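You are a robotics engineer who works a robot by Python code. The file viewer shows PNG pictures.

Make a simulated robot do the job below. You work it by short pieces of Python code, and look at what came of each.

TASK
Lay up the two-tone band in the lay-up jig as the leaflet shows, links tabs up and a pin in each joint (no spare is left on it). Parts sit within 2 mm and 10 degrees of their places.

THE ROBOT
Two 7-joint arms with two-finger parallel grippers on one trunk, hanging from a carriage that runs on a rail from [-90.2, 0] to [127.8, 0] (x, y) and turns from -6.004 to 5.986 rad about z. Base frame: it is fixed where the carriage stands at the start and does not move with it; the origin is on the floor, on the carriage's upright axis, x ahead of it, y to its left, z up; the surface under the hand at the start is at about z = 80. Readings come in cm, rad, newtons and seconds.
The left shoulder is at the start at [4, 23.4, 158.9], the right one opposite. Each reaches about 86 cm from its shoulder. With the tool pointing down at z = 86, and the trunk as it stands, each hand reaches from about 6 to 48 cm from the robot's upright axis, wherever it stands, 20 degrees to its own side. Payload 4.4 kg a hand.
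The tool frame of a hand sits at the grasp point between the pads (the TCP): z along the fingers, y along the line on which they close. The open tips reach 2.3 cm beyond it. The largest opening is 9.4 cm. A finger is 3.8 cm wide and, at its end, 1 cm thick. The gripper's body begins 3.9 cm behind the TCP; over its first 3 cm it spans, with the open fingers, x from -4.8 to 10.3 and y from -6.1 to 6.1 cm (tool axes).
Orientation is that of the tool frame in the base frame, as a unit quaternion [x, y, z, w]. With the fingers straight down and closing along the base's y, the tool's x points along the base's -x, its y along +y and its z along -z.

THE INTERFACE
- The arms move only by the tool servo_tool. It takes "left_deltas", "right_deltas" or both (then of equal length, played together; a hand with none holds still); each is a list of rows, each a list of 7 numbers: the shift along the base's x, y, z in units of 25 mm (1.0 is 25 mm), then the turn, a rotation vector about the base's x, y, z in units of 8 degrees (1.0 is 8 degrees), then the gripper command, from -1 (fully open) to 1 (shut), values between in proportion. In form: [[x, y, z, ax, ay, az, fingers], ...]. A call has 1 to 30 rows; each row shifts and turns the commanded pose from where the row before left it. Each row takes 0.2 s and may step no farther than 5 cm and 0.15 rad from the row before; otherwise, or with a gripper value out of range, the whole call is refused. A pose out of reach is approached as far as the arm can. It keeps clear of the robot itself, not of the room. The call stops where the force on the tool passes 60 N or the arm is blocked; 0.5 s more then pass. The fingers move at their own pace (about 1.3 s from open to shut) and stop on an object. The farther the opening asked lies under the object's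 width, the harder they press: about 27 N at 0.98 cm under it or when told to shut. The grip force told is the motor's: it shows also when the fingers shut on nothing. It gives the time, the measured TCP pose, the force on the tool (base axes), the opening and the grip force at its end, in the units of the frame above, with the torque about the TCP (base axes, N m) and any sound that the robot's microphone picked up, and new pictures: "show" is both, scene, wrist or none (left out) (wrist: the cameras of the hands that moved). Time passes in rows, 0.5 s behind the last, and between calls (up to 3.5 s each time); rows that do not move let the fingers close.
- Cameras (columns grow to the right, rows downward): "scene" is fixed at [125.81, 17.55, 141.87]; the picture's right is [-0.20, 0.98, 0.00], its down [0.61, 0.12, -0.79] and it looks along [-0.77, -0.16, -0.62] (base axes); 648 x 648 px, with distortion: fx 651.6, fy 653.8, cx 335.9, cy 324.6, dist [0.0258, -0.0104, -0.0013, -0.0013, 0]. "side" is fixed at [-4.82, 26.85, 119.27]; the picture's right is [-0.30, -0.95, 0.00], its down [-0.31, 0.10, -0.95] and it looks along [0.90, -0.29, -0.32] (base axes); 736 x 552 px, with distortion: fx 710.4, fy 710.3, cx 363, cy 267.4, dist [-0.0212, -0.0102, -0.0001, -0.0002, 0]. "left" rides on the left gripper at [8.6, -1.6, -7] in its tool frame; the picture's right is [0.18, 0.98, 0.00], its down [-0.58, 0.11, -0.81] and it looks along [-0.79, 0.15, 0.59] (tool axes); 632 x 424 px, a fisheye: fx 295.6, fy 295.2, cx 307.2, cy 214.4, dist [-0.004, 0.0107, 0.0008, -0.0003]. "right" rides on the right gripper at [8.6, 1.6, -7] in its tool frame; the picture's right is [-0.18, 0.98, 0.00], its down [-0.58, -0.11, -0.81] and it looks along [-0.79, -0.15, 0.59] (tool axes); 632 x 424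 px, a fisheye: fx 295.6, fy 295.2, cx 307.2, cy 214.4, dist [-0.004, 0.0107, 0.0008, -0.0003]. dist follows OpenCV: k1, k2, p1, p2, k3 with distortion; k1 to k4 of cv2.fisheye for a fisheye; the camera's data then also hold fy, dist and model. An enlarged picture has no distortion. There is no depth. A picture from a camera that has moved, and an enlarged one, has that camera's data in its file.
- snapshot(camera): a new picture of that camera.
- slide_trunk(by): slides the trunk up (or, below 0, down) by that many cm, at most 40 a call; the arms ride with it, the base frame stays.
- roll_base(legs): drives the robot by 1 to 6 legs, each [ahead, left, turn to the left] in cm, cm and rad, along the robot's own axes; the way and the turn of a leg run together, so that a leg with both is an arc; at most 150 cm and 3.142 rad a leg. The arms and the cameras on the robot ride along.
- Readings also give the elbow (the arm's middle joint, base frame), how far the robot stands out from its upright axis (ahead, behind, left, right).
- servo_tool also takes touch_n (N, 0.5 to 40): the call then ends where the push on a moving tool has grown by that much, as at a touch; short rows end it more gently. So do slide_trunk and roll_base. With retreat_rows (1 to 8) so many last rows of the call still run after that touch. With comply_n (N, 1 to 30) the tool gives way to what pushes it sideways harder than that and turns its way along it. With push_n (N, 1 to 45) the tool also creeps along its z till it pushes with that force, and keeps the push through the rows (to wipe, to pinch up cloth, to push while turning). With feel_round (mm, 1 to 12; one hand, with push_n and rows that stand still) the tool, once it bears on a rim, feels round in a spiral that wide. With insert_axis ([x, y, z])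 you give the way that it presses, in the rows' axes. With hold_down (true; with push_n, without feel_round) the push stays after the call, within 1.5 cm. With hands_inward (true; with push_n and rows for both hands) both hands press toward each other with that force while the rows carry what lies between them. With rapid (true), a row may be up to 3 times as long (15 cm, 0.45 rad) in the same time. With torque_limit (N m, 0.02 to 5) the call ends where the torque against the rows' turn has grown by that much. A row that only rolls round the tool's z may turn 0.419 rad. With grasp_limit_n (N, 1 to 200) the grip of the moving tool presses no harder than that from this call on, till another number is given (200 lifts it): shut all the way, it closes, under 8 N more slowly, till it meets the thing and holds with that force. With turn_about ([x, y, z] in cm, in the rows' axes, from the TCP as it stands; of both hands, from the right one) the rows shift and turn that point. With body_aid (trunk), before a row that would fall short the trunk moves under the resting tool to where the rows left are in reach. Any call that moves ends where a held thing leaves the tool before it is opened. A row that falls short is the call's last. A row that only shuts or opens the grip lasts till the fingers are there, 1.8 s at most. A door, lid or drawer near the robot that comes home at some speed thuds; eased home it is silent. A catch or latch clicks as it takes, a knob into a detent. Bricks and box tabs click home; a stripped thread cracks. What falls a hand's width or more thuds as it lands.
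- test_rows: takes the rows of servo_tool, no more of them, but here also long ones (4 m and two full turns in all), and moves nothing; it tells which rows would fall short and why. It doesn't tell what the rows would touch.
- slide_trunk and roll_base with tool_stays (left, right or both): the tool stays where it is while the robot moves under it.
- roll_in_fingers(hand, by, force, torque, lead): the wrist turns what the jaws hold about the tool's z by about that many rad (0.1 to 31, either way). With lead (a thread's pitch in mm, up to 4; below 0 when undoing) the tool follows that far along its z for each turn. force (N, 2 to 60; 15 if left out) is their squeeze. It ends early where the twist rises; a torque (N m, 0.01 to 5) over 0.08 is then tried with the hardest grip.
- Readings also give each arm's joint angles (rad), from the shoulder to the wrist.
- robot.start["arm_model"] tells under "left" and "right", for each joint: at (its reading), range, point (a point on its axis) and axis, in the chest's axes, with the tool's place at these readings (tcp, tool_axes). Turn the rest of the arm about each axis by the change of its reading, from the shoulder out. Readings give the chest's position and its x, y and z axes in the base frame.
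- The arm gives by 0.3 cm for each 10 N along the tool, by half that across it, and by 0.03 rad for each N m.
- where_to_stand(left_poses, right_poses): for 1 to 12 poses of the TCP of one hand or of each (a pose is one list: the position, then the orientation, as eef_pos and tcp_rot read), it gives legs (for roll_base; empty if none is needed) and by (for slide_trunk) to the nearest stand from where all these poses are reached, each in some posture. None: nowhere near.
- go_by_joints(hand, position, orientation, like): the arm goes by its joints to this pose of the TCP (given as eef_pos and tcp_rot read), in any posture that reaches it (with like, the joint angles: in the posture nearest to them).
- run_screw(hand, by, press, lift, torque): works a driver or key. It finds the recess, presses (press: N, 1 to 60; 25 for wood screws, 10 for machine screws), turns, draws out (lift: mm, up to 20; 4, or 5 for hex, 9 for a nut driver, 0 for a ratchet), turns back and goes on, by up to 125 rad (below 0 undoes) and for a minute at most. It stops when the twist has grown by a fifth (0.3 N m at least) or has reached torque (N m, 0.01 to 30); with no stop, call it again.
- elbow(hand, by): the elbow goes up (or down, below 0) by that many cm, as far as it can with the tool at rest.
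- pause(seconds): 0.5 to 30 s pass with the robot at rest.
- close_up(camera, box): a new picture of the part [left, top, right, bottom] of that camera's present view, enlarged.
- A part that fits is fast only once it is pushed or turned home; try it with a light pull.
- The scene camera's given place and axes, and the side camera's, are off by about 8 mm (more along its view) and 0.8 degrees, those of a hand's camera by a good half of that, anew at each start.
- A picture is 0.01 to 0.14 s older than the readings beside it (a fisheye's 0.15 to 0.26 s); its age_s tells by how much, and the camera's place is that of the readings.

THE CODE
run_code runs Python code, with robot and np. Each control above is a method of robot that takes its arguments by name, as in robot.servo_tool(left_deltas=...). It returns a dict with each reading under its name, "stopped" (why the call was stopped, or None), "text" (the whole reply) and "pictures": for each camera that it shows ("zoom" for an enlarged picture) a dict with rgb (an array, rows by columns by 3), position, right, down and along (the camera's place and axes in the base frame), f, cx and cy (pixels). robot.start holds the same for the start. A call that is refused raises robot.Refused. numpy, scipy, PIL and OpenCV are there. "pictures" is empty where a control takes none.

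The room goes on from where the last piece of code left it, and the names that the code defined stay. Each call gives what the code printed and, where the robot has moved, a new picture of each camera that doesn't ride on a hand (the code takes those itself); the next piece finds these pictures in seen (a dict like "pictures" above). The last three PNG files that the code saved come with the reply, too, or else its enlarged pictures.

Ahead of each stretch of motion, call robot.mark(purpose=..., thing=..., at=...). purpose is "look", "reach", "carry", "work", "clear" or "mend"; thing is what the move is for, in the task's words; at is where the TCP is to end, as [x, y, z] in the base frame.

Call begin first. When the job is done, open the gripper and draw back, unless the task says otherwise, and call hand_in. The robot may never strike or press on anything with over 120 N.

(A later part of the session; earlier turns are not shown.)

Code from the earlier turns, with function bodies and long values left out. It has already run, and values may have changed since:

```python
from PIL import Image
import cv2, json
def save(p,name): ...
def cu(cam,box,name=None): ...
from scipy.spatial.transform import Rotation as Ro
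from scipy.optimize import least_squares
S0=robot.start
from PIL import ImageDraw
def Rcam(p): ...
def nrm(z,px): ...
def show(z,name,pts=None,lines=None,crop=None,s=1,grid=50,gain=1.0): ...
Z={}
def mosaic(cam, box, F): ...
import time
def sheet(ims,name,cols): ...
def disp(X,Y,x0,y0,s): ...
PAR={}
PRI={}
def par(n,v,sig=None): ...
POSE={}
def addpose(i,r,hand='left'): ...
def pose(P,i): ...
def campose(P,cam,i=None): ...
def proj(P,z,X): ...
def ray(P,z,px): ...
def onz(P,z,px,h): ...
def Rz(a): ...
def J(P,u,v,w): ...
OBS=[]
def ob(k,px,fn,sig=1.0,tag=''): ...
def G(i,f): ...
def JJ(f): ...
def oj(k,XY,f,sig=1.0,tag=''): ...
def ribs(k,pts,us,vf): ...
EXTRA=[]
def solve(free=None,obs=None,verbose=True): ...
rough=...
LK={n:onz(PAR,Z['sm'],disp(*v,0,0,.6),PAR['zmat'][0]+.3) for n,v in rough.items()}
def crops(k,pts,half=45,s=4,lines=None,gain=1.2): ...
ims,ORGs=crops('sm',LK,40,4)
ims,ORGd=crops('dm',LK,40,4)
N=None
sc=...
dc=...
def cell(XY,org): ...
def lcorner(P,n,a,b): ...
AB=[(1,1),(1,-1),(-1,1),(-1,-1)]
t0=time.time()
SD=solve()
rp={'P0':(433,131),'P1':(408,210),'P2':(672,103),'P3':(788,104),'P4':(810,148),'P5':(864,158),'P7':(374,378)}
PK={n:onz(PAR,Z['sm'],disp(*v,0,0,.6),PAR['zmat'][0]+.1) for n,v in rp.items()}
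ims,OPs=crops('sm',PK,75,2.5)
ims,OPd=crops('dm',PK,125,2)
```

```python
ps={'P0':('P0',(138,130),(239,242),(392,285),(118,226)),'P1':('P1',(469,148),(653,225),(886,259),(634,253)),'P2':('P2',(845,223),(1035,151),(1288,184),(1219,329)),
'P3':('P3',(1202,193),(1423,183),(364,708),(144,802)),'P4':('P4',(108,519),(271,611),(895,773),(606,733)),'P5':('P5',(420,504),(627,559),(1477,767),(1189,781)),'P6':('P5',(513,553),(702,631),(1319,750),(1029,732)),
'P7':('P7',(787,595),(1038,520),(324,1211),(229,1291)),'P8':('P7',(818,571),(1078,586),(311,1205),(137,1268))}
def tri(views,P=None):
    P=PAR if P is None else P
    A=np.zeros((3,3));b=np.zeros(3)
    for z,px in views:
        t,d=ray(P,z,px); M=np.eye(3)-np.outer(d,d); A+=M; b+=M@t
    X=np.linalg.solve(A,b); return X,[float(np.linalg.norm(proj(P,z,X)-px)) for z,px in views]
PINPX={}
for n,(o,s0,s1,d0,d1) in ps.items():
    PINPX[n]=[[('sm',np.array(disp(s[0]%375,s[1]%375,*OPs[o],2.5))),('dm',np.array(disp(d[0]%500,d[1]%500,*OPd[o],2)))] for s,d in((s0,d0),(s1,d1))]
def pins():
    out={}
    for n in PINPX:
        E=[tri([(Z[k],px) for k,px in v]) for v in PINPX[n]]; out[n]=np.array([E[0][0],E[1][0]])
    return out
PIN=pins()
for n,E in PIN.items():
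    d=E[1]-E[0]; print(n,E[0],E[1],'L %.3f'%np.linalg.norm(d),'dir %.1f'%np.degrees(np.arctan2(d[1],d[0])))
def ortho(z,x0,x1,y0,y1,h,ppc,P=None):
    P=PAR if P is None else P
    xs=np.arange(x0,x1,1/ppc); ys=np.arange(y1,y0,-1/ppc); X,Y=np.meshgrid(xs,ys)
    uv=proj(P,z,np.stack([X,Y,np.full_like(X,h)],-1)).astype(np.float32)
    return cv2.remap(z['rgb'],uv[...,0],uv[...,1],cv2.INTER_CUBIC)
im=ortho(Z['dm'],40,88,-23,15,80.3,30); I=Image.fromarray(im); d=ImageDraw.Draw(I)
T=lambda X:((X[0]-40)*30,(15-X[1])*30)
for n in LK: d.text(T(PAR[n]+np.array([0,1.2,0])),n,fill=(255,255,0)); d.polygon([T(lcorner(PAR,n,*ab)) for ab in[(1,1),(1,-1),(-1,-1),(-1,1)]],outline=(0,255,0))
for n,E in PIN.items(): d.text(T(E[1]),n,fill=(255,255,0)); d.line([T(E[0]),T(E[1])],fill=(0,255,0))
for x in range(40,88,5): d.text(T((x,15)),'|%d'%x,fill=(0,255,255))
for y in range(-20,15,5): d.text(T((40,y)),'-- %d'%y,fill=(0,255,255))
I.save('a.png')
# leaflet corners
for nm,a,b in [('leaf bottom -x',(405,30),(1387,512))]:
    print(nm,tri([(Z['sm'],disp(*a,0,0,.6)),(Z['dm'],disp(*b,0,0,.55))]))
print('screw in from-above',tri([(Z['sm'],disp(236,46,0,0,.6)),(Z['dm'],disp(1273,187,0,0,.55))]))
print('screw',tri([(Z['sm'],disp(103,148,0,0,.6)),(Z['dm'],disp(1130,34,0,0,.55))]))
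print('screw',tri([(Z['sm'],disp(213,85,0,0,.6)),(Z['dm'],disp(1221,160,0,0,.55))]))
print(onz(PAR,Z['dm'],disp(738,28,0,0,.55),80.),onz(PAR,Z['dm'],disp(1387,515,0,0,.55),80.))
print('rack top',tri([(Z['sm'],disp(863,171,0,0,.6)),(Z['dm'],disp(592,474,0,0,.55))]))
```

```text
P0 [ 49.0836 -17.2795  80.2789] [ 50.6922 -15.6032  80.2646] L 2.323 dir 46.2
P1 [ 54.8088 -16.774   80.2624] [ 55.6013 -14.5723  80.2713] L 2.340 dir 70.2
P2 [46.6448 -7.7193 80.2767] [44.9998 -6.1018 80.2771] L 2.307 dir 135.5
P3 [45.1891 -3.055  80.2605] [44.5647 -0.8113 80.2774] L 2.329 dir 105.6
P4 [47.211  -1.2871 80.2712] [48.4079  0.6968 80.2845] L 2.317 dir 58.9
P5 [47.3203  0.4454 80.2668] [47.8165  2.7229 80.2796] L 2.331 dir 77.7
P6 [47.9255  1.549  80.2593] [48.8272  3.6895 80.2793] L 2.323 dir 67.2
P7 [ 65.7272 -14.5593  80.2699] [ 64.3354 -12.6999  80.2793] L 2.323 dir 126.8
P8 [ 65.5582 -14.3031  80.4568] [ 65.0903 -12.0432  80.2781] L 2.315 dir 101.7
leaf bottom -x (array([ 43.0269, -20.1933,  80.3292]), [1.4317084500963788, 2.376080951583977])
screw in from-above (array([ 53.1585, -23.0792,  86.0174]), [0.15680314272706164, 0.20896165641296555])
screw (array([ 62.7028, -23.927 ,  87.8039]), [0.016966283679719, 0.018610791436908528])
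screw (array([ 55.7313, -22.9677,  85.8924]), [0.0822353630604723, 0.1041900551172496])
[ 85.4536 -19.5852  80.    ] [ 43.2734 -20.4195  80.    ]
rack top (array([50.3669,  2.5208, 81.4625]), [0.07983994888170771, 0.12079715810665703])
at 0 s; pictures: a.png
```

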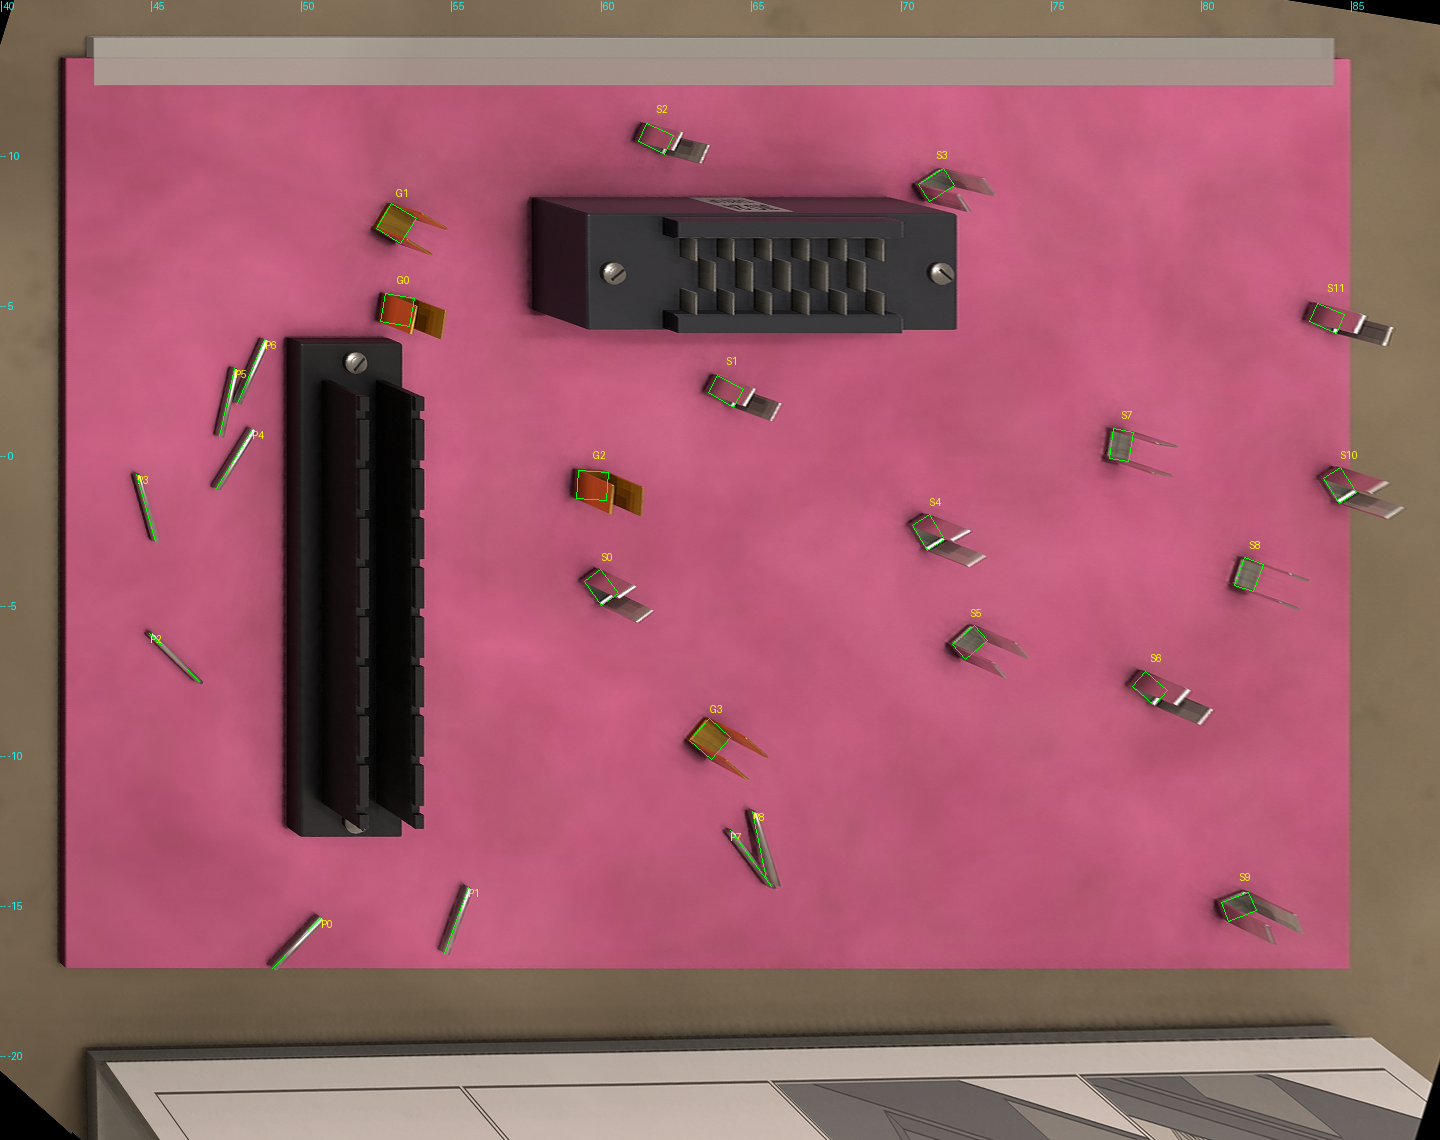

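```python
AM=S0['arm_model']['left']
def fk(q,hand='left'):
    m=S0['arm_model'][hand]; R=np.eye(3); t=np.zeros(3); pts=[]
    for i in range(7):
        a=np.array(m['axis'][i]);a=a/np.linalg.norm(a); p=np.array(m['point'][i]); pts.append(R@p+t)
        Ri=Ro.from_rotvec(a*(q[i]-m['at'][i])).as_matrix(); t=t+R@(p-Ri@p); R=R@Ri
    return R@np.array(m['tcp'])+t,R@np.array(m['tool_axes']).T,pts
RD=np.diag([-1.,1,-1])
def Rt(yaw): return Rz(yaw)@RD
def ik(p,R,q0):
    rg=np.array(AM['range'])
    def f(q):
        a,b,_=fk(q); return np.r_[a-p,20*Ro.from_matrix(b@R.T).as_rotvec(),0.05*(q-q0)]
    s=least_squares(f,np.clip(q0,rg[:,0]+.01,rg[:,1]-.01),bounds=(rg[:,0],rg[:,1])); return s.x,np.linalg.norm(s.fun[:6])
tg={n:(np.r_[PAR[n][:2]+1.1*np.array([np.cos(PAR[n][2]),np.sin(PAR[n][2])]),83.],PAR[n][2]) for n in LK}
tg['jig']=(np.array([65,6.5,84.5]),0); tg['jigp']=(np.array([64,6.5,84.5]),-np.pi/2)
for n,E in PIN.items():
    d=E[0]-E[1]; tg[n]=(np.r_[E.mean(0)[:2],82.5],np.arctan2(d[1],d[0]))
for bx,dz in[(38,-13)]:
    print(bx,dz)
    for n,(p,yaw) in tg.items():
        pc=p-np.array([bx,0,158.98+dz]); q,e=ik(pc,Rt(yaw),np.array(AM['at'])); print(n,'%.0f'%np.degrees(yaw),np.round(q,2),'%.2f'%e,np.round(fk(q)[2][3]+[bx,0,158.98+dz]))
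poses=[list(tg[n][0])+list(Ro.from_matrix(Rt(tg[n][1])).as_quat()) for n in['S10','S11','S8','S6','G0','G1','G3','jig','P0','P3','P1','jigp']]
print(robot.where_to_stand(left_poses=poses)['text'])
print('leaflet top', tri([(dict(cam='side',f=710.4,cx=363,cy=267.4),(581,120)),(dict(cam='side',f=710.4,cx=363,cy=267.4),(581,120.01))]) if False else '')
t,d=ray(PAR,dict(cam='side',f=710.4,cx=363,cy=267.4),(581.5,119.5)); print(t+d*(85.3-t[0])/d[0])
```

```text
38 -13
S0 -54 [ 0.19  0.09 -1.3   1.38  0.22 -1.35  0.3 ] 0.00 [ 50.  24. 109.]
S1 -29 [ 0.15  0.19 -1.1   1.45  0.23 -1.35  0.53] 0.00 [ 49.  28. 109.]
S2 -25 [ 0.04  0.39 -1.02  1.62  0.25 -1.31  0.54] 0.00 [ 45.  35. 110.]
S3 33 [ 0.06  0.16 -0.66  1.41  0.16 -1.36  1.2 ] 0.00 [ 47.  27. 109.]
S4 -58 [ 0.35  0.05 -1.2   1.19  0.36 -1.29  0.05] 0.00 [ 56.  22. 111.]
S5 41 [ 0.19 -0.15 -0.78  1.08  0.03 -1.32  1.49] 0.00 [ 51.  16. 110.]
S6 -41 [ 0.49 -0.21 -1.05  0.71  0.35 -1.16  0.18] 0.00 [ 60.  13. 115.]
S7 81 [ 0.17 -0.13 -0.51  1.11 -0.03 -1.33  1.95] 0.00 [ 51.  17. 110.]
S8 70 [ 0.39 -0.2  -0.63  0.79  0.07 -1.22  1.85] 0.00 [ 58.  14. 113.]
S9 21 [ 0.7  -0.4  -1.57  0.31  0.9  -0.9   1.3 ] 2.18 [ 64.   6. 121.]
S10 -58 [ 0.58 -0.14 -1.01  0.61  0.47 -1.11 -0.27] 0.00 [ 64.  15. 116.]
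S11 -24 [ 0.5   0.   -0.9   0.83  0.42 -1.19  0.26] 0.00 [ 62.  21. 114.]
G0 -9 [-0.12  0.29 -1.04  1.66  0.04 -1.35  0.9 ] 0.00 [ 39.  32. 109.]
G1 59 [-0.44  0.1  -0.55  1.72 -0.15 -1.3   1.6 ] 0.00 [ 29.  26. 111.]
G2 -4 [ 0.01  0.12 -1.02  1.47  0.07 -1.38  0.94] 0.00 [ 44.  25. 108.]
G3 49 [ 0.   -0.17 -0.82  1.22 -0.12 -1.35  1.7 ] 0.00 [ 44.  15. 109.]
jig 0 [ 0.02  0.26 -0.9   1.59  0.17 -1.4   0.88] 0.00 [ 45.  31. 109.]
jigp -90 [ 0.31  0.4  -1.37  1.61  0.4  -1.3  -0.31] 0.00 [ 54.  35. 112.]
P0 -134 [ 0.28 -0.18 -1.75  1.14  0.33 -1.28 -0.67] 0.00 [ 52.  14. 111.]
P1 -110 [ 0.29 -0.16 -1.6   1.11  0.31 -1.28 -0.41] 0.00 [ 52.  14. 111.]
P2 -45 [-0.04  0.1  -1.41  1.47 -0.03 -1.36  0.63] 0.00 [ 41.  24. 108.]
P3 -74 [ 0.04  0.24 -1.54  1.58  0.05 -1.35  0.23] 0.00 [ 44.  29. 109.]
P4 -121 [ 0.26  0.26 -1.75  1.61  0.21 -1.31 -0.42] 0.00 [ 51.  30. 110.]
P5 -102 [ 0.17  0.32 -1.65  1.64  0.16 -1.31 -0.18] 0.00 [ 48.  32. 110.]
P6 -113 [ 0.23  0.34 -1.69  1.66  0.19 -1.3  -0.33] 0.00 [ 50.  33. 110.]
P7 -53 [ 0.29 -0.17 -1.27  1.01  0.23 -1.27  0.26] 0.00 [ 53.  14. 111.]
P8 -78 [ 0.34 -0.15 -1.36  1.02  0.32 -1.25 -0.12] 0.00 [ 55.  15. 112.]
legs: [[37.5, 0.0, 0.0], [0.0, 0.0, -0.262]]
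by: -30.0
leaflet top 
[ 85.3    -34.3641 106.305 ]
at 0 s; pictures: scene, side
```

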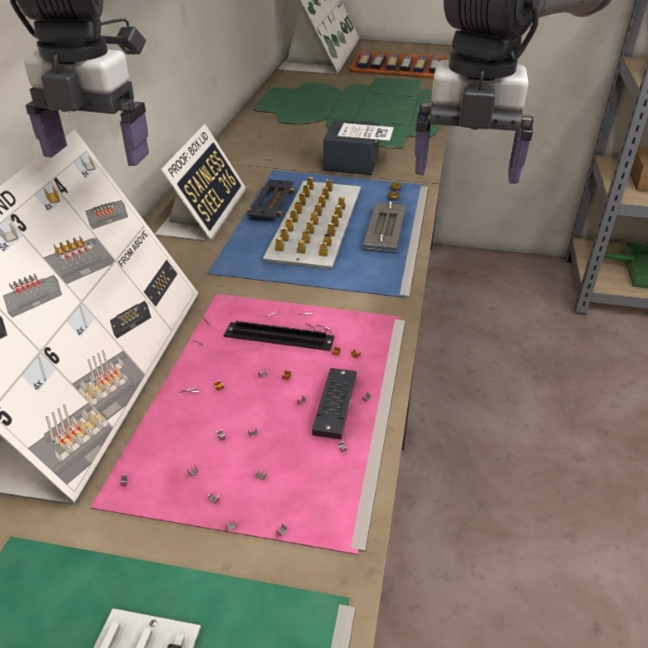

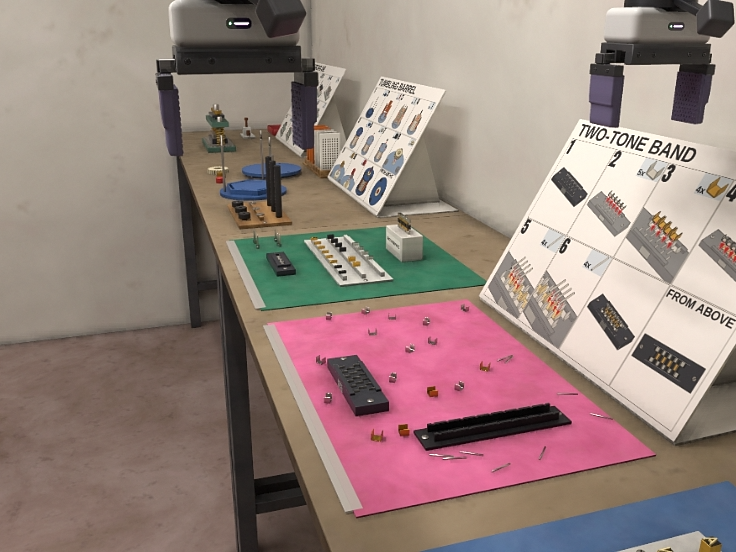

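```python
robot.mark(purpose="reach",thing="silver link",at=[85.2,4.0,83.0])
r=robot.slide_trunk(by=-14,tool_stays="right"); print(r['text'])
```

```text
t: 2.5
left_eef_pos: [53.26, 19.58, 98.32]
left_tcp_rot: [0.0, 1.0, 0.001, -0.001]
left_ft_force: [-0.2, 0.1, 0.8]
left_ft_torque: [0.0, -0.01, 0.03]
left_width: 9.41
left_grasp_force: 0.1
left_joint angles: [0.527, 0.344, -0.658, 1.372, 0.569, -1.625, 0.522]
left_elbow: [24.22, 34.38, 115.53]
right_eef_pos: [57.99, -23.77, 112.14]
right_tcp_rot: [0.0, 1.0, 0.0, 0.0]
right_ft_force: [0.1, -1.2, -0.4]
right_ft_torque: [-0.01, -0.03, 0.0]
right_width: 9.41
right_grasp_force: 0.2
right_joint angles: [0.658, 0.305, -0.394, 1.457, 0.513, -1.965, 0.365]
right_elbow: [28.33, -33.71, 118.32]
the right forearm leant on something, up to 7 N
trunk travel left (down, up): [-58.6, 18.4]
robot x, y, heading: [-0.14, -0.07, 0.007]
stands out: [63.0, 9.4, 42.5, 41.0]
chest position: [-0.13, -0.06, 145.0]
chest axes: [[1.0, 0.0, -0.0001], [0.0, 1.0, 0.0004], [0.0001, -0.0004, 1.0]]
at 3 s; pictures: scene, side
```

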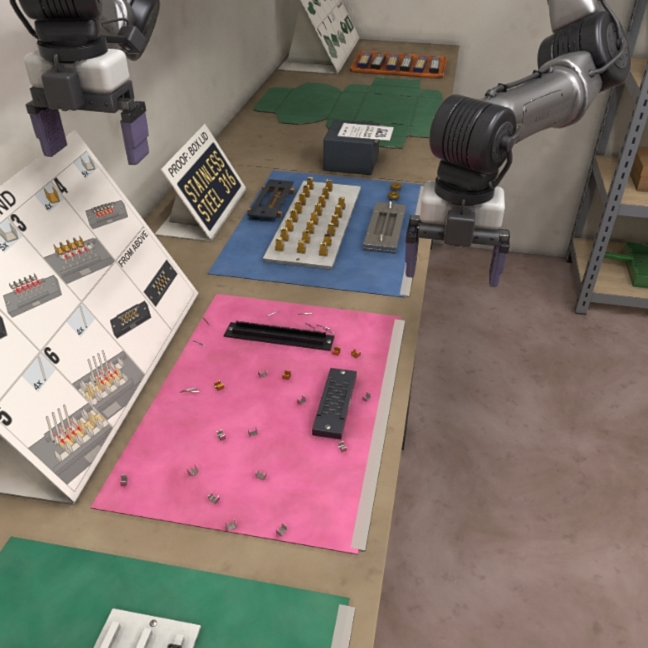

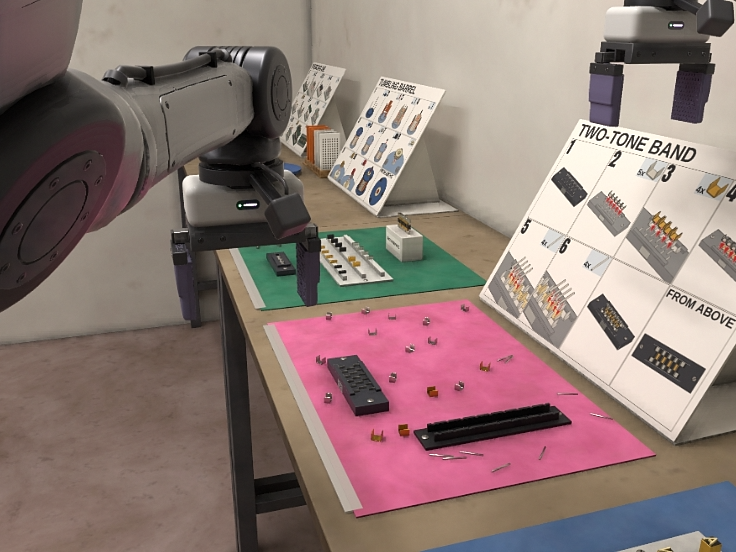

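```python
R1=r
for c,pts in(('side',[(445,202),(420,188),(730,392)]),('scene',[(278,68),(230,122),(160,198)])):
    z=dict(seen[c]); z['cam']=c
    for p in pts: print(c,p,onz(PAR,z,p,80.))
a=cu('side',[330,130,530,250],'a.png'); b=cu('scene',[130,40,330,240],'b.png')
for d in ([0,2,0],[0,3,0],[0,4,0]):
    t=robot.test_rows(right_deltas=[[0,d[1]/2,0,0,0,0,-1]]*2); print(t['text'])
print(fk(np.array(R1['right_joint angles']),'right')[2])
```

```text
side (445, 202) [143.6161 -39.2804  80.    ]
side (420, 188) [159.2313 -39.211   80.    ]
side (730, 392) [ 50.6055 -33.8194  80.    ]
scene (278, 68) [-82.4876 -39.7089  80.    ]
scene (230, 122) [-33.442  -39.7317  80.    ]
scene (160, 198) [ 11.3517 -40.2417  80.    ]
every row is in reach
every row is in reach
every row is in reach
[array([  4.  , -16.14,   0.  ]), array([  4.  , -23.44,   0.  ]), array([ 10.551 , -26.8066,  -8.4763]), array([ 28.3496, -33.5362, -26.7759]), array([ 38.8571, -31.1685, -25.286 ]), array([ 57.942 , -23.8635, -16.7688]), array([ 57.948 , -23.8754, -22.2688])]
at 3 s; pictures: scene, side, a.png, b.png
```

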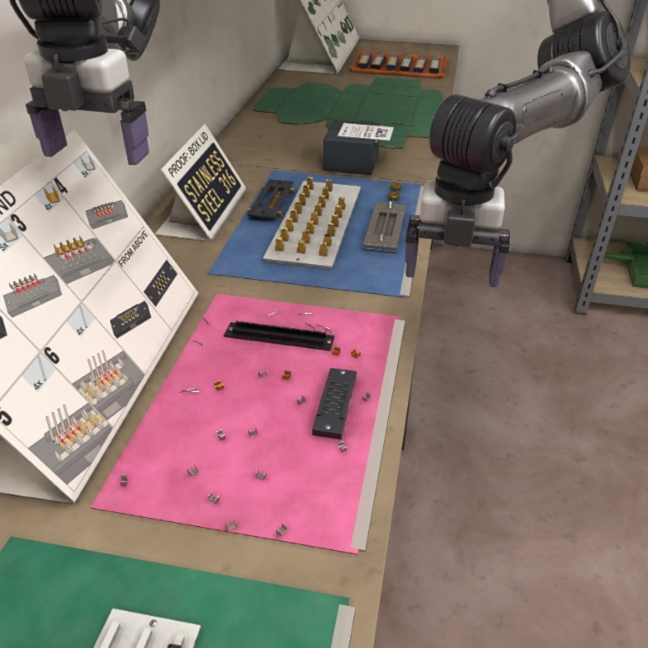

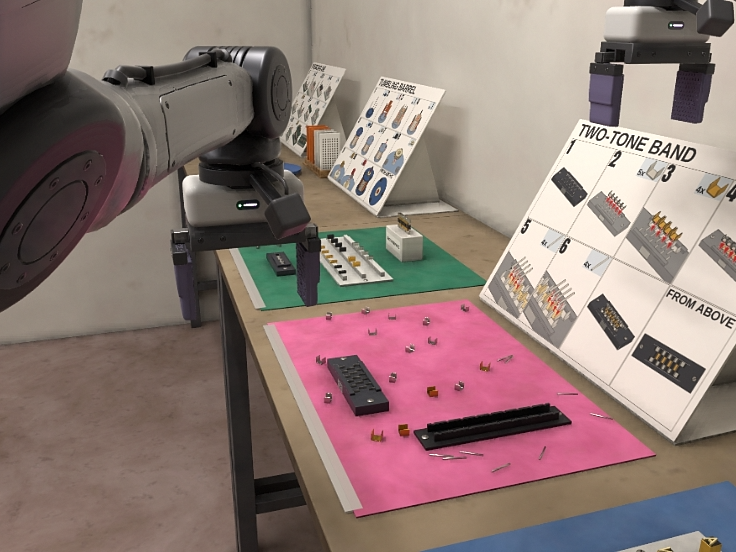

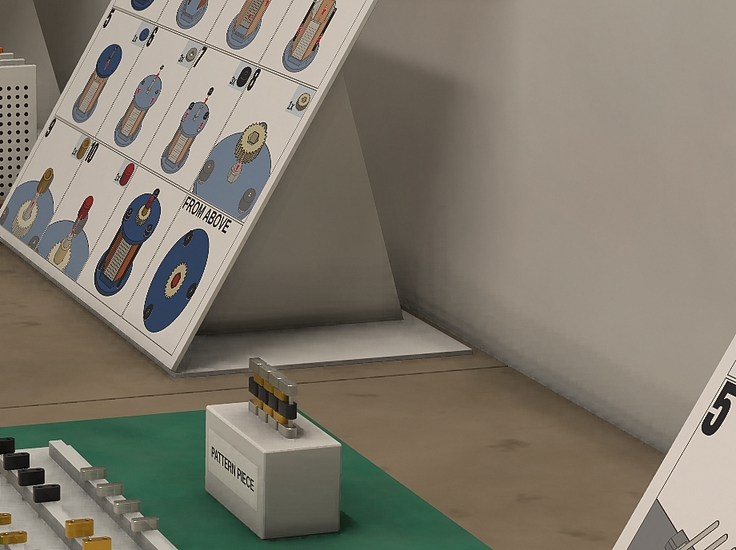

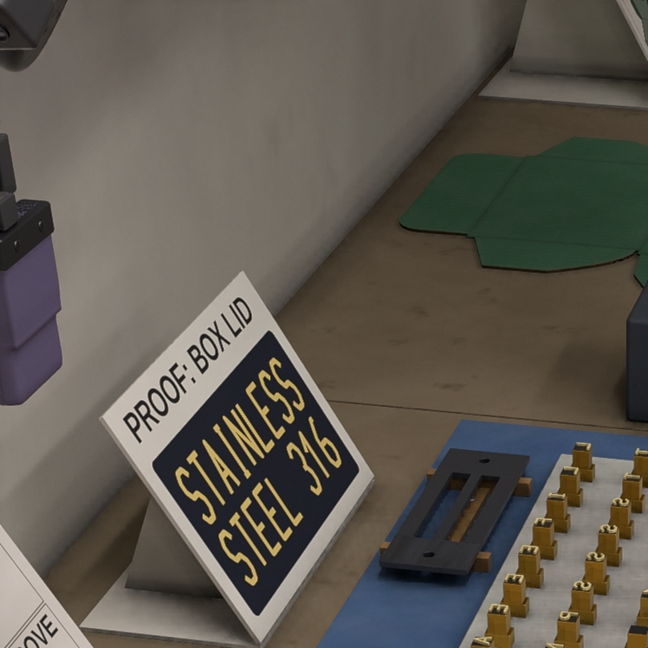

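```python
robot.mark(purpose="mend",thing="right elbow off the wall",at=[60,-12.8,112.1])
r=robot.servo_tool(right_deltas=[[f*2/2.5,f*11/2.5,0,0,0,0,-1] for f in(.15,.35,.35,.15)]); print(r['text'])
R1=r
```

```text
t: 3.8
left_eef_pos: [53.48, 19.49, 98.2]
left_tcp_rot: [0.0, 1.0, 0.001, -0.001]
left_ft_force: [0.4, -0.7, -0.1]
left_ft_torque: [-0.03, 0.0, 0.03]
left_width: 9.41
left_grasp_force: 0.1
left_joint angles: [0.527, 0.344, -0.658, 1.37, 0.569, -1.625, 0.522]
left_elbow: [24.22, 34.38, 115.53]
right_eef_pos: [59.88, -12.96, 112.01]
right_tcp_rot: [0.0, 1.0, -0.001, 0.0]
right_ft_force: [0.3, 0.4, -0.1]
right_ft_torque: [0.02, 0.0, 0.01]
right_width: 9.41
right_grasp_force: 0.0
right_joint angles: [0.742, 0.108, -0.49, 1.311, 0.426, -1.93, 0.471]
right_elbow: [31.29, -25.99, 119.39]
right joints allow a turn about the tool's z of: [2.793, -3.84]
trunk travel left (down, up): [-58.6, 18.4]
robot x, y, heading: [-0.14, -0.07, 0.007]
stands out: [65.1, 9.4, 42.5, 33.4]
chest position: [-0.11, -0.09, 145.02]
chest axes: [[1.0, -0.0001, 0.0001], [0.0001, 1.0, 0.0], [-0.0001, 0.0, 1.0]]
at 4 s; pictures: scene, side
```

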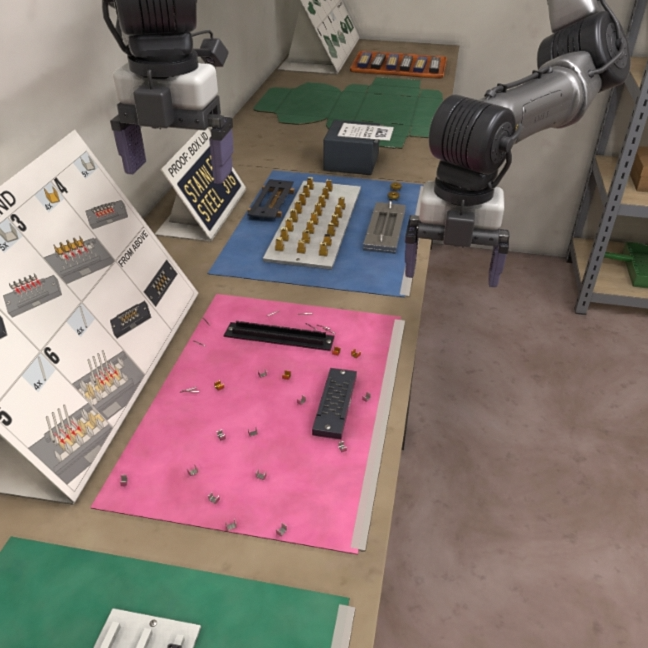

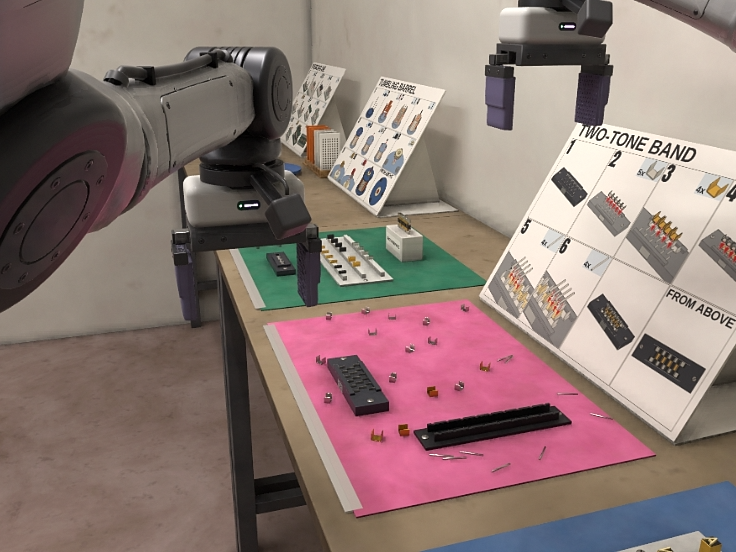

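```python
for k in list(PRI):
    if k.startswith('dp_'): PRI[k]=(PRI[k][0],np.array([.1,.1,.1,.002,.002,.002]))
addpose(1,R1); PRI['dp_1']=(PRI['dp_1'][0],np.array([.1,.1,.1,.002,.002,.002]))
def fish(cam,X,i,P=None):
    # pixel in the raw picture
    P=PAR if P is None else P
    t,R=campose(P,cam,i); q=(np.asarray(X,float)-t)@R; c=S0['pictures'][cam]; k=c['dist']
    if cam=='left':
        r=np.hypot(q[...,0],q[...,1]); th=np.arctan2(r,q[...,2]); td=th*(1+k[0]*th**2+k[1]*th**4+k[2]*th**6+k[3]*th**8)
        return np.stack([c['f']*td*q[...,0]/r+c['cx'],c['fy']*td*q[...,1]/r+c['cy']],-1)
    n=q[...,:2]/q[...,2:]; r2=(n**2).sum(-1,keepdims=True); n=n*(1+k[0]*r2+k[1]*r2**2)
    return n*np.array([c['f'],c['fy']])+np.array([c['cx'],c['cy']])
def look(key,cam,X,i,half=None):
    half=half or {'left':52,'scene':54,'side':45}[cam]
    c=fish(cam,X,i); W,H=S0['pictures'][cam]['rgb'].shape[1::-1]
    hx=half*(4/3 if cam=='side' else 1)
    c=np.clip(c,[hx,half],[W-hx,H-half])
    z=cu(cam,[c[0]-hx,c[1]-half,c[0]+hx,c[1]+half]); z['cam']=cam; z['pose']=i; Z[key]=z; return z
look('l1j','left',J(PAR,0,0,0),1,70)
p,R=pose(PAR,1)
look('d1g','side',p+R@np.array([2,0,-1.2]),1,62); look('s1g','scene',p+R@np.array([-2,0,-1.2]),1,58)
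robot.mark(purpose="reach",thing="silver link",at=[85.2,4.0,83.0])
r=robot.roll_base(legs=[[41,0,0]]); print(r['text']); R2=r
sheet([show(Z[k],None,gain=1.5) for k in('l1j','d1g','s1g')],'a.png',2)
```

```text
t: 6.6
left_eef_pos: [94.04, 19.18, 98.23]
left_tcp_rot: [0.002, 1.0, 0.001, 0.0]
left_ft_force: [-0.1, -0.1, -0.2]
left_ft_torque: [0.0, -0.01, -0.04]
left_width: 9.41
left_grasp_force: 0.0
left_joint angles: [0.525, 0.344, -0.658, 1.37, 0.569, -1.623, 0.52]
left_elbow: [64.78, 34.17, 115.06]
right_eef_pos: [100.45, -13.12, 111.84]
right_tcp_rot: [0.002, 1.0, 0.0, 0.0]
right_ft_force: [0.4, 0.0, -0.1]
right_ft_torque: [-0.02, 0.02, 0.01]
right_width: 9.41
right_grasp_force: 0.1
right_joint angles: [0.74, 0.108, -0.49, 1.312, 0.426, -1.93, 0.471]
right_elbow: [71.52, -26.22, 119.31]
trunk travel left (down, up): [-58.8, 18.2]
robot x, y, heading: [40.16, 0.0, -0.007]
stands out: [65.1, 9.4, 42.5, 33.4]
chest position: [40.51, 0.06, 145.18]
chest axes: [[1.0, -0.005, 0.0001], [0.005, 1.0, 0.0], [-0.0001, 0.0, 1.0]]
at 7 s; pictures: scene, side, a.png
```

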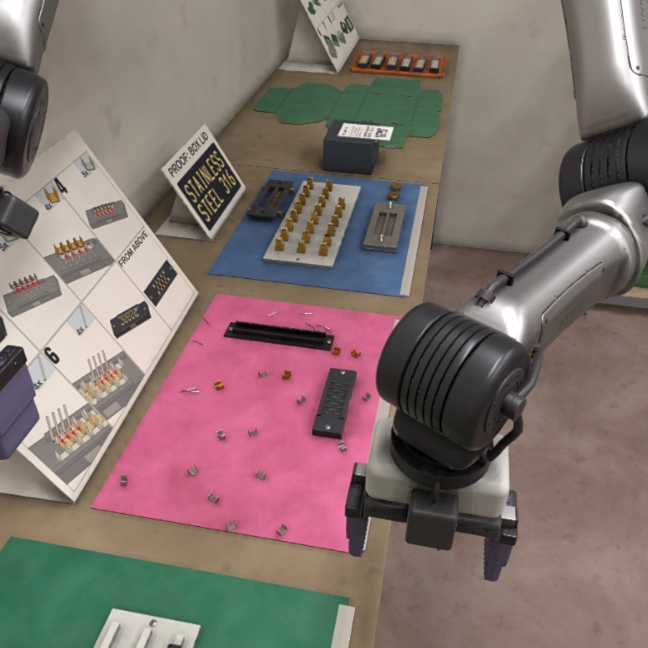

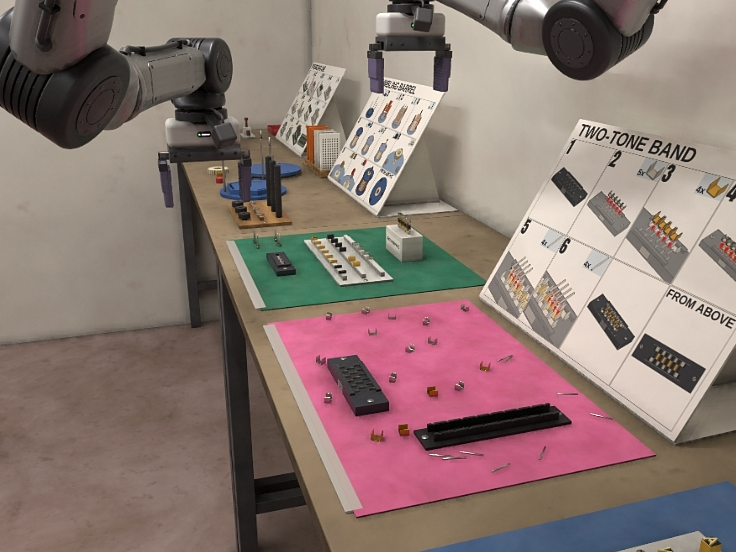

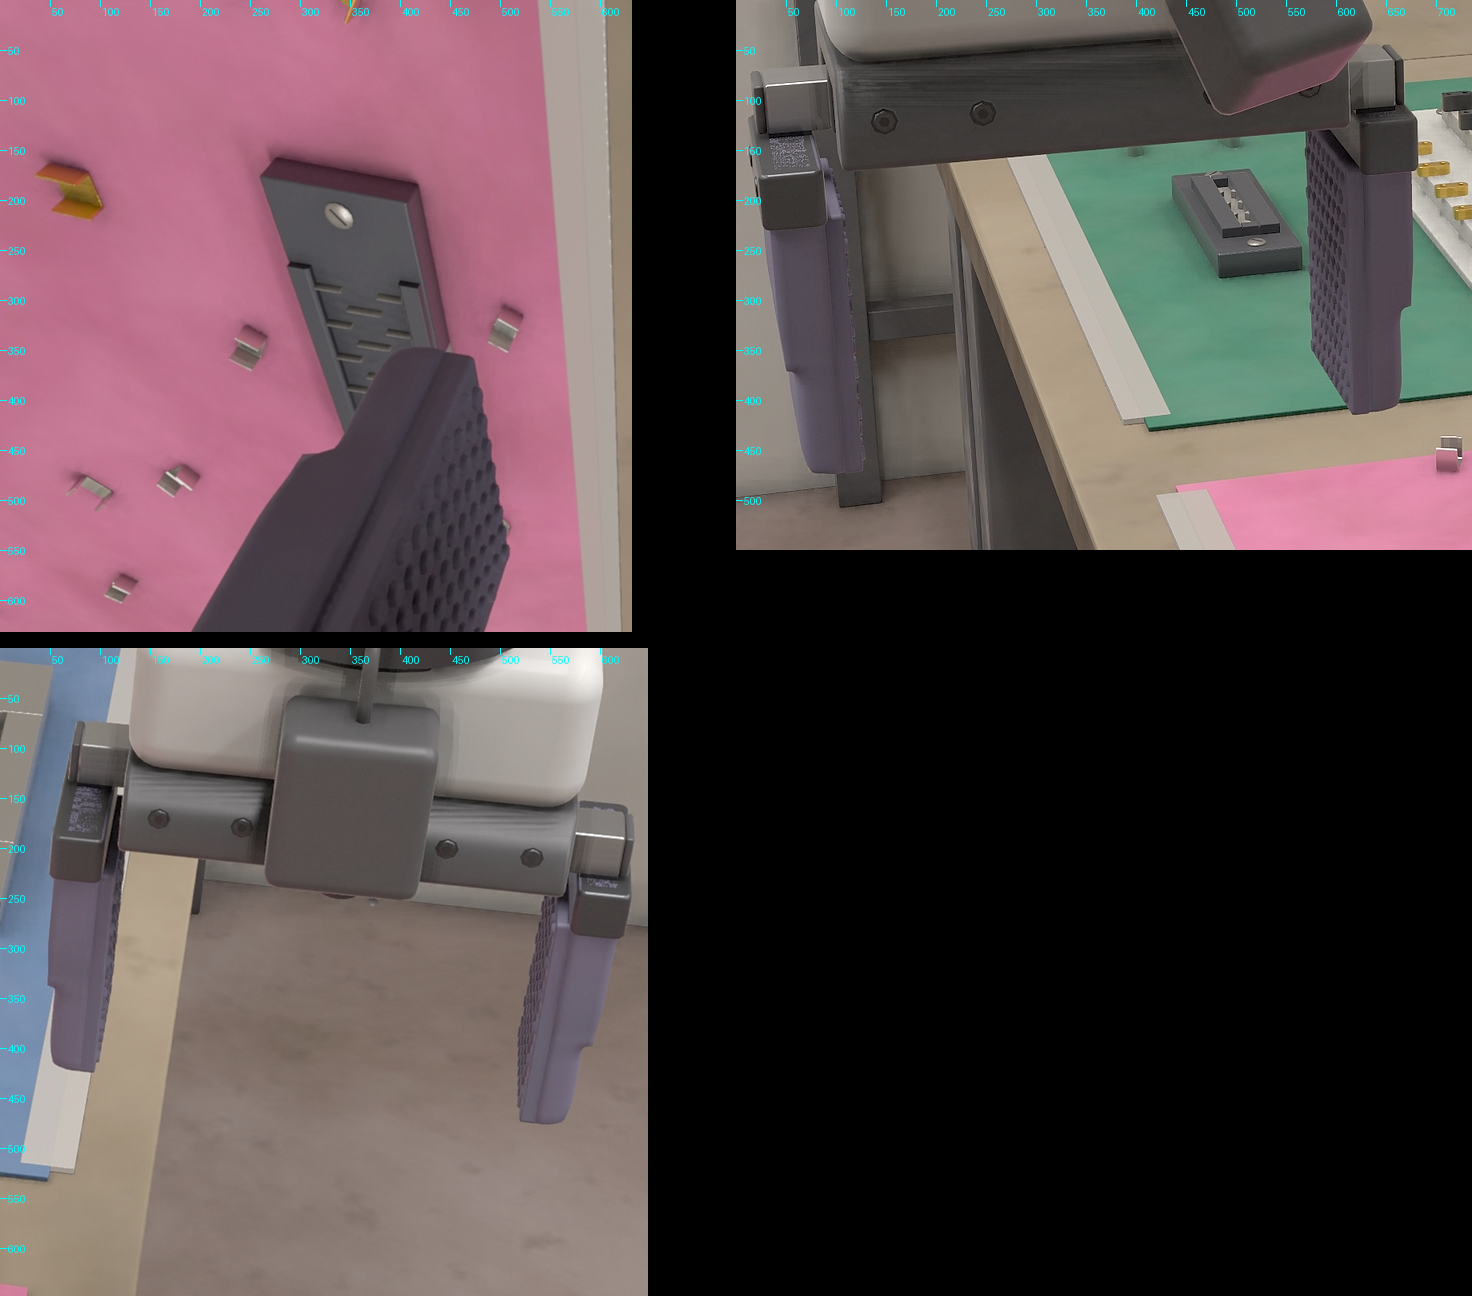

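```python
def par_pose(i,r):
    POSE[i]=(np.array(r['left_eef_pos'],float),Ro.from_quat(r['left_tcp_rot']).as_matrix())
    par('dp_%s'%i,np.zeros(6),np.array([.1,.1,.1,.002,.002,.002]))
def gscrew(k,px,sx,y,sig=1.0): ob(k,px,G(Z[k]['pose'],lambda p,sx=sx,y=y:(sx*p['gx'],int(y[0]+'1')*p['gy'+y[1]],p['gz'])),sig,'gs')
for k,px,sx,y in [('d1g',(148,121),1,'+2'),('d1g',(247,113),1,'+1'),('s1g',(159,170),-1,'-2'),('s1g',(242,179),-1,'-1'),('s1g',(447,200),-1,'+1'),('s1g',(532,209),-1,'+2')]: gscrew(k,px,sx,y)
for k,px,sx,sy in [('d1g',(617,413),1,-1),('d1g',(575,352),-1,-1),('d1g',(127,471),1,1),('s1g',(94,424),-1,-1),('s1g',(521,473),-1,1)]:
    ob(k,px,G(1,lambda p,sx=sx,sy=sy:(sx*p['xt'],sy*p['yp'],p['zt'])),3,'tip')
for px,f in [((261,176),lambda p:(-p['jL'],p['jv0'],0)),((409,203),lambda p:(-p['jL'],p['jv1'],0)),((276,157),lambda p:(-p['jL'],p['jv0'],-p['jh'])),((418,183),lambda p:(-p['jL'],p['jv1'],-p['jh'])),((339,216),lambda p:(-p['su'],0,p['sw'])),((288,267),lambda p:(-p['rL'],-p['rvo'],p['rh'])),((417,288),lambda p:(-p['rL'],p['rvo'],p['rh']))]:
    ob('l1j',px,JJ(f),1.5,'jig1')
EXTRA.append(lambda P:P['jig'][2]/.002)
SD=solve()
for n in ['dp_0','dp_1','scene','side','left','jig','zmat','jh','Sd','Gd','xt','yp','zt']: print(n,PAR[n],SD[n])

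# ---------- motion helpers ----------
CMD=dict(p=np.array([94.0,19.25,98.25]),R=Ro.from_rotvec([0,0,-0.005]).as_matrix()@RD,w=9.4)
LOG=[]
def gval(w): return float(np.clip(1-2*w/9.4,-1,1))
def rows_for(path):
    rows=[];p,R=CMD['p'],CMD['R']
    for q,Q,w in path:
        rows.append([float(x) for x in np.r_[(q-p)/2.5,Ro.from_matrix(Q@R.T).as_rotvec()/np.radians(8),gval(w)]]); p,R=q,Q
    return rows
def run(path,**kw):
    global LAST
    r=robot.servo_tool(left_deltas=rows_for(path),**kw); LAST=r
    CMD.update(p=np.array(path[-1][0],float),R=path[-1][1],w=path[-1][2])
    e=np.array(r['left_eef_pos'])-CMD['p']; er=Ro.from_matrix(Ro.from_quat(r['left_tcp_rot']).as_matrix()@CMD['R'].T).as_rotvec()
    LOG.append((dict(CMD),{k:v for k,v in r.items() if k!='pictures'}))
    print('t',r['t'],'cmd',np.round(CMD['p'],2),'read-cmd',np.round(e,2),np.round(er,3),'w',r['left_width'],'gf',r['left_grasp_force'],'F',r['left_ft_force'],'chest',r['chest position'],'elb',r['left_elbow'],'STOP' if r['stopped'] else '',r['stopped'] or '')
    known=('t:','left_','right_','trunk travel','robot x','stands out','chest ','left joints allow','right joints allow')
    for l in r['text'].split('\n'):
        if not l.startswith(known): print('   >',l)
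    return r
def sstep(t): t=np.clip(t,0,1); return t*t*(3-2*t)
def arc(p1,R1,w1,up=0.,down=0.,vmax=3.2,turn=(0.,1.),wspan=(0.,1.),nmin=3):
    # cubic Bezier leaving upward by `up` and arriving downward by `down`
    p0,R0,w0=CMD['p'],CMD['R'],CMD['w']; p1=np.array(p1,float)
    a=p0+[0,0,up] if up else p0+(p1-p0)/3; b=p1+[0,0,down] if down else p1-(p1-p0)/3
    s=np.linspace(0,1,400)[:,None]; B=(1-s)**3*p0+3*s*(1-s)**2*a+3*s*s*(1-s)*b+s**3*p1
    L=np.r_[0,np.cumsum(np.linalg.norm(np.diff(B,axis=0),axis=1))]; rv=Ro.from_matrix(R1@R0.T).as_rotvec()
    for n in range(nmin,31):
        path=[];ok=True;pp,ff=p0,0
        for k in range(1,n+1):
            u=sstep(k/n); q=np.array([np.interp(u*L[-1],L,B[:,j]) for j in range(3)])
            x=np.clip((k/n-turn[0])/(turn[1]-turn[0]),0,1); f=.5*x+.5*sstep(x)
            if np.linalg.norm(q-pp)>vmax or (f-ff)*np.linalg.norm(rv)>.147: ok=False;break
            pp,ff=q,f
            path.append((q,Ro.from_rotvec(rv*f).as_matrix()@R0,w1 if k/n>wspan[0] else w0))
        if ok: return path
    raise ValueError('too long')
def linktcp(n,tip_h,off=1.1):
    l=PAR[n]; return np.array([l[0]+off*np.cos(l[2]),l[1]+off*np.sin(l[2]),PAR['zmat'][0]+tip_h+2.3]),Rt(l[2])
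p,R=linktcp('S11',1.6)
path=arc(p,R,1.5,down=5)
print(robot.test_rows(left_deltas=rows_for(path))['text'],len(path))
robot.mark(purpose="reach",thing="silver link",at=[float(x) for x in linktcp('S11',.53)[0]])
r=run(path); par_pose(3,r)
```

```text
cor/sj 0.8; cor/dj 1.0; cor/lj 0.6; bot/dj 0.8; bot/lj 0.6; bot/sj 0.6; screw/sj 0.2; screw/dj 0.3; screw/lj 0.3; rail/sj 0.6; rail/dj 0.4; rib/sj 0.2; rib/dj 0.2; mat/sm 1.0; mat/dm 1.3; rack/sm 0.5; rack/dm 0.4; gs/dgl 0.3; gs/dgr 0.2; gs/sgl 0.5; gs/sgr 0.4; gs/lbar 0.3; tip/lfl 1.1; tip/lfr 1.2; tip/dgl 0.6; tip/dgr 1.9; tip/sgl 0.6; tip/sgr 1.9; link/sm 0.2; link/dm 0.3; gs/d1g 0.2; gs/s1g 0.2; tip/d1g 1.2; tip/s1g 0.9; jig1/l1j 1.1
dp_0 [ 0.0624 -0.0082 -0.0192 -0.0014 -0.0002  0.0007] [0.0763 0.0701 0.0727 0.001  0.0015 0.0016]
dp_1 [-0.0539  0.0055  0.019   0.     -0.0006  0.0001] [0.076  0.0701 0.0732 0.0011 0.0015 0.0016]
scene [-0.2027  0.128   0.4288  0.0126  0.0202 -0.0032] [0.142  0.1132 0.2047 0.0009 0.0014 0.0011]
side [-0.2437 -0.1429 -0.6999 -0.0026 -0.0038 -0.0012] [0.1194 0.0859 0.172  0.0004 0.0015 0.0007]
left [ 0.3488 -0.2629 -0.5465 -0.0007  0.001  -0.006 ] [0.0219 0.0488 0.058  0.0024 0.0017 0.0018]
jig [63.8797  6.5255 -0.0002] [0.0885 0.0792 0.0016]
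zmat [80.1701] [0.1029]
jh [1.1849] [0.0155]
Sd [0.9818 0.6715 0.7692] [0.0041 0.0036 0.014 ]
Gd [0.9905 0.9537 0.773 ] [0.0065 0.0058 0.014 ]
xt [1.8505] [0.0313]
yp [4.7746] [0.0194]
zt [2.2996] [0.0397]
every row is in reach 11
t 9.1 cmd [85.32  3.96 84.07] read-cmd [-0.01  0.12 -0.05] [0.003 0.004 0.001] w 1.46 gf 0.1 F [0.5, 0.0, -0.4] chest [40.53, 0.06, 145.18] elb [62.25, 23.75, 111.7]
at 9 s; pictures: scene, side
```

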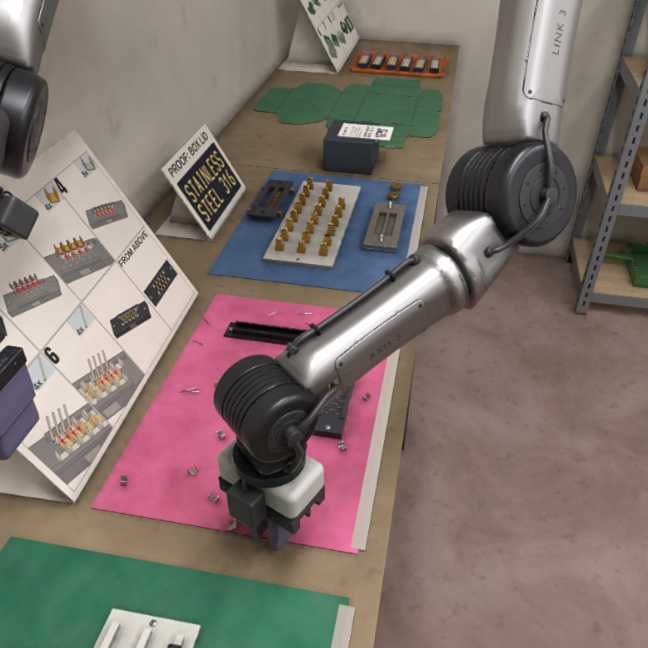

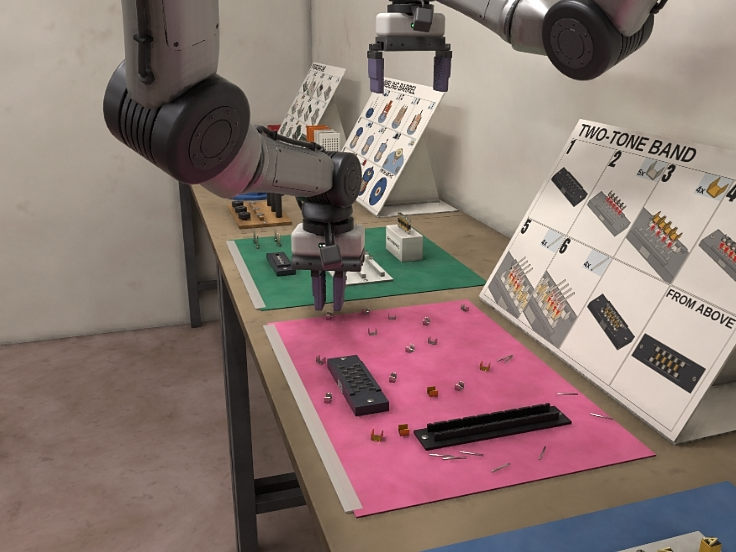

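```python
def linkwire(P,n):
    segs=[]
    h=P[n[0]+'d'][2]; dz=np.array([0,0,-h+.04])
    c={ab:lcorner(P,n,*ab) for ab in AB}
    for a in(1,-1): segs+=[(c[a,1],c[a,-1])]+[(c[a,b],c[a,b]+dz) for b in(1,-1)]
    for b in(1,-1): segs+=[(c[1,b]+dz,c[-1,b]+dz)]
    return segs
def fingerwire(P,i,w):
    p,R=pose(P,i); segs=[]; xt=P['xt'][0]; zt=P['zt'][0]; y0=w/2+P['yp'][0]-4.705
    for s in(1,-1):
        q=[np.array([xt,s*y0,zt]),np.array([-xt,s*y0,zt]),np.array([xt,s*y0,zt-2]),np.array([xt,s*(y0+.9),zt])]
        q=[p+R@x for x in q]; segs+=[(q[0],q[1]),(q[0],q[2]),(q[0],q[3])]
    return segs
def screws(P,i,sx):
    p,R=pose(P,i); return [p+R@np.array([sx*P['gx'][0],s*P[g][0],P['gz'][0]]) for s,g in((1,'gy2'),(1,'gy1'),(-1,'gy1'),(-1,'gy2'))]
def L2(z,segs,col=(0,255,0),P=None):
    P=PAR if P is None else P
    return [(proj(P,z,a),proj(P,z,b),col) for a,b in segs]
X=np.r_[PAR['S11'][:2],81]
look('l3','left',X,3); look('d3','side',X+[0,0,3],3); look('s3','scene',X+[0,0,3],3)
ims=[show(Z[k],None,gain=1.5) for k in('l3','d3','s3')]
full=robot.snapshot(camera='left')['pictures']['left']; ims.append(show(full,None))
print(sheet(ims,'a.png',2))
for k in('l3','d3','s3'): print(k,[np.round(proj(PAR,Z[k],lcorner(PAR,'S11',*ab))) for ab in AB],np.round(proj(PAR,Z[k],np.array(screws(PAR,3,1 if k!='s3' else -1)))).tolist())
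```

```text
(736, 648)
l3 [array([349., 386.]), array([266., 374.]), array([373., 286.]), array([286., 272.])] [[1235.0, 1314.0], [866.0, 1286.0], [-157.0, 1210.0], [-640.0, 1174.0]]
d3 [array([359., 391.]), array([387., 392.]), array([352., 407.]), array([381., 408.])] [[173.0, 90.0], [252.0, 93.0], [445.0, 100.0], [525.0, 103.0]]
s3 [array([328., 456.]), array([299., 438.]), array([361., 418.]), array([332., 400.])] [[368.0, 415.0], [280.0, 361.0], [75.0, 236.0], [-6.0, 186.0]]
at 9 s; pictures: a.png
```

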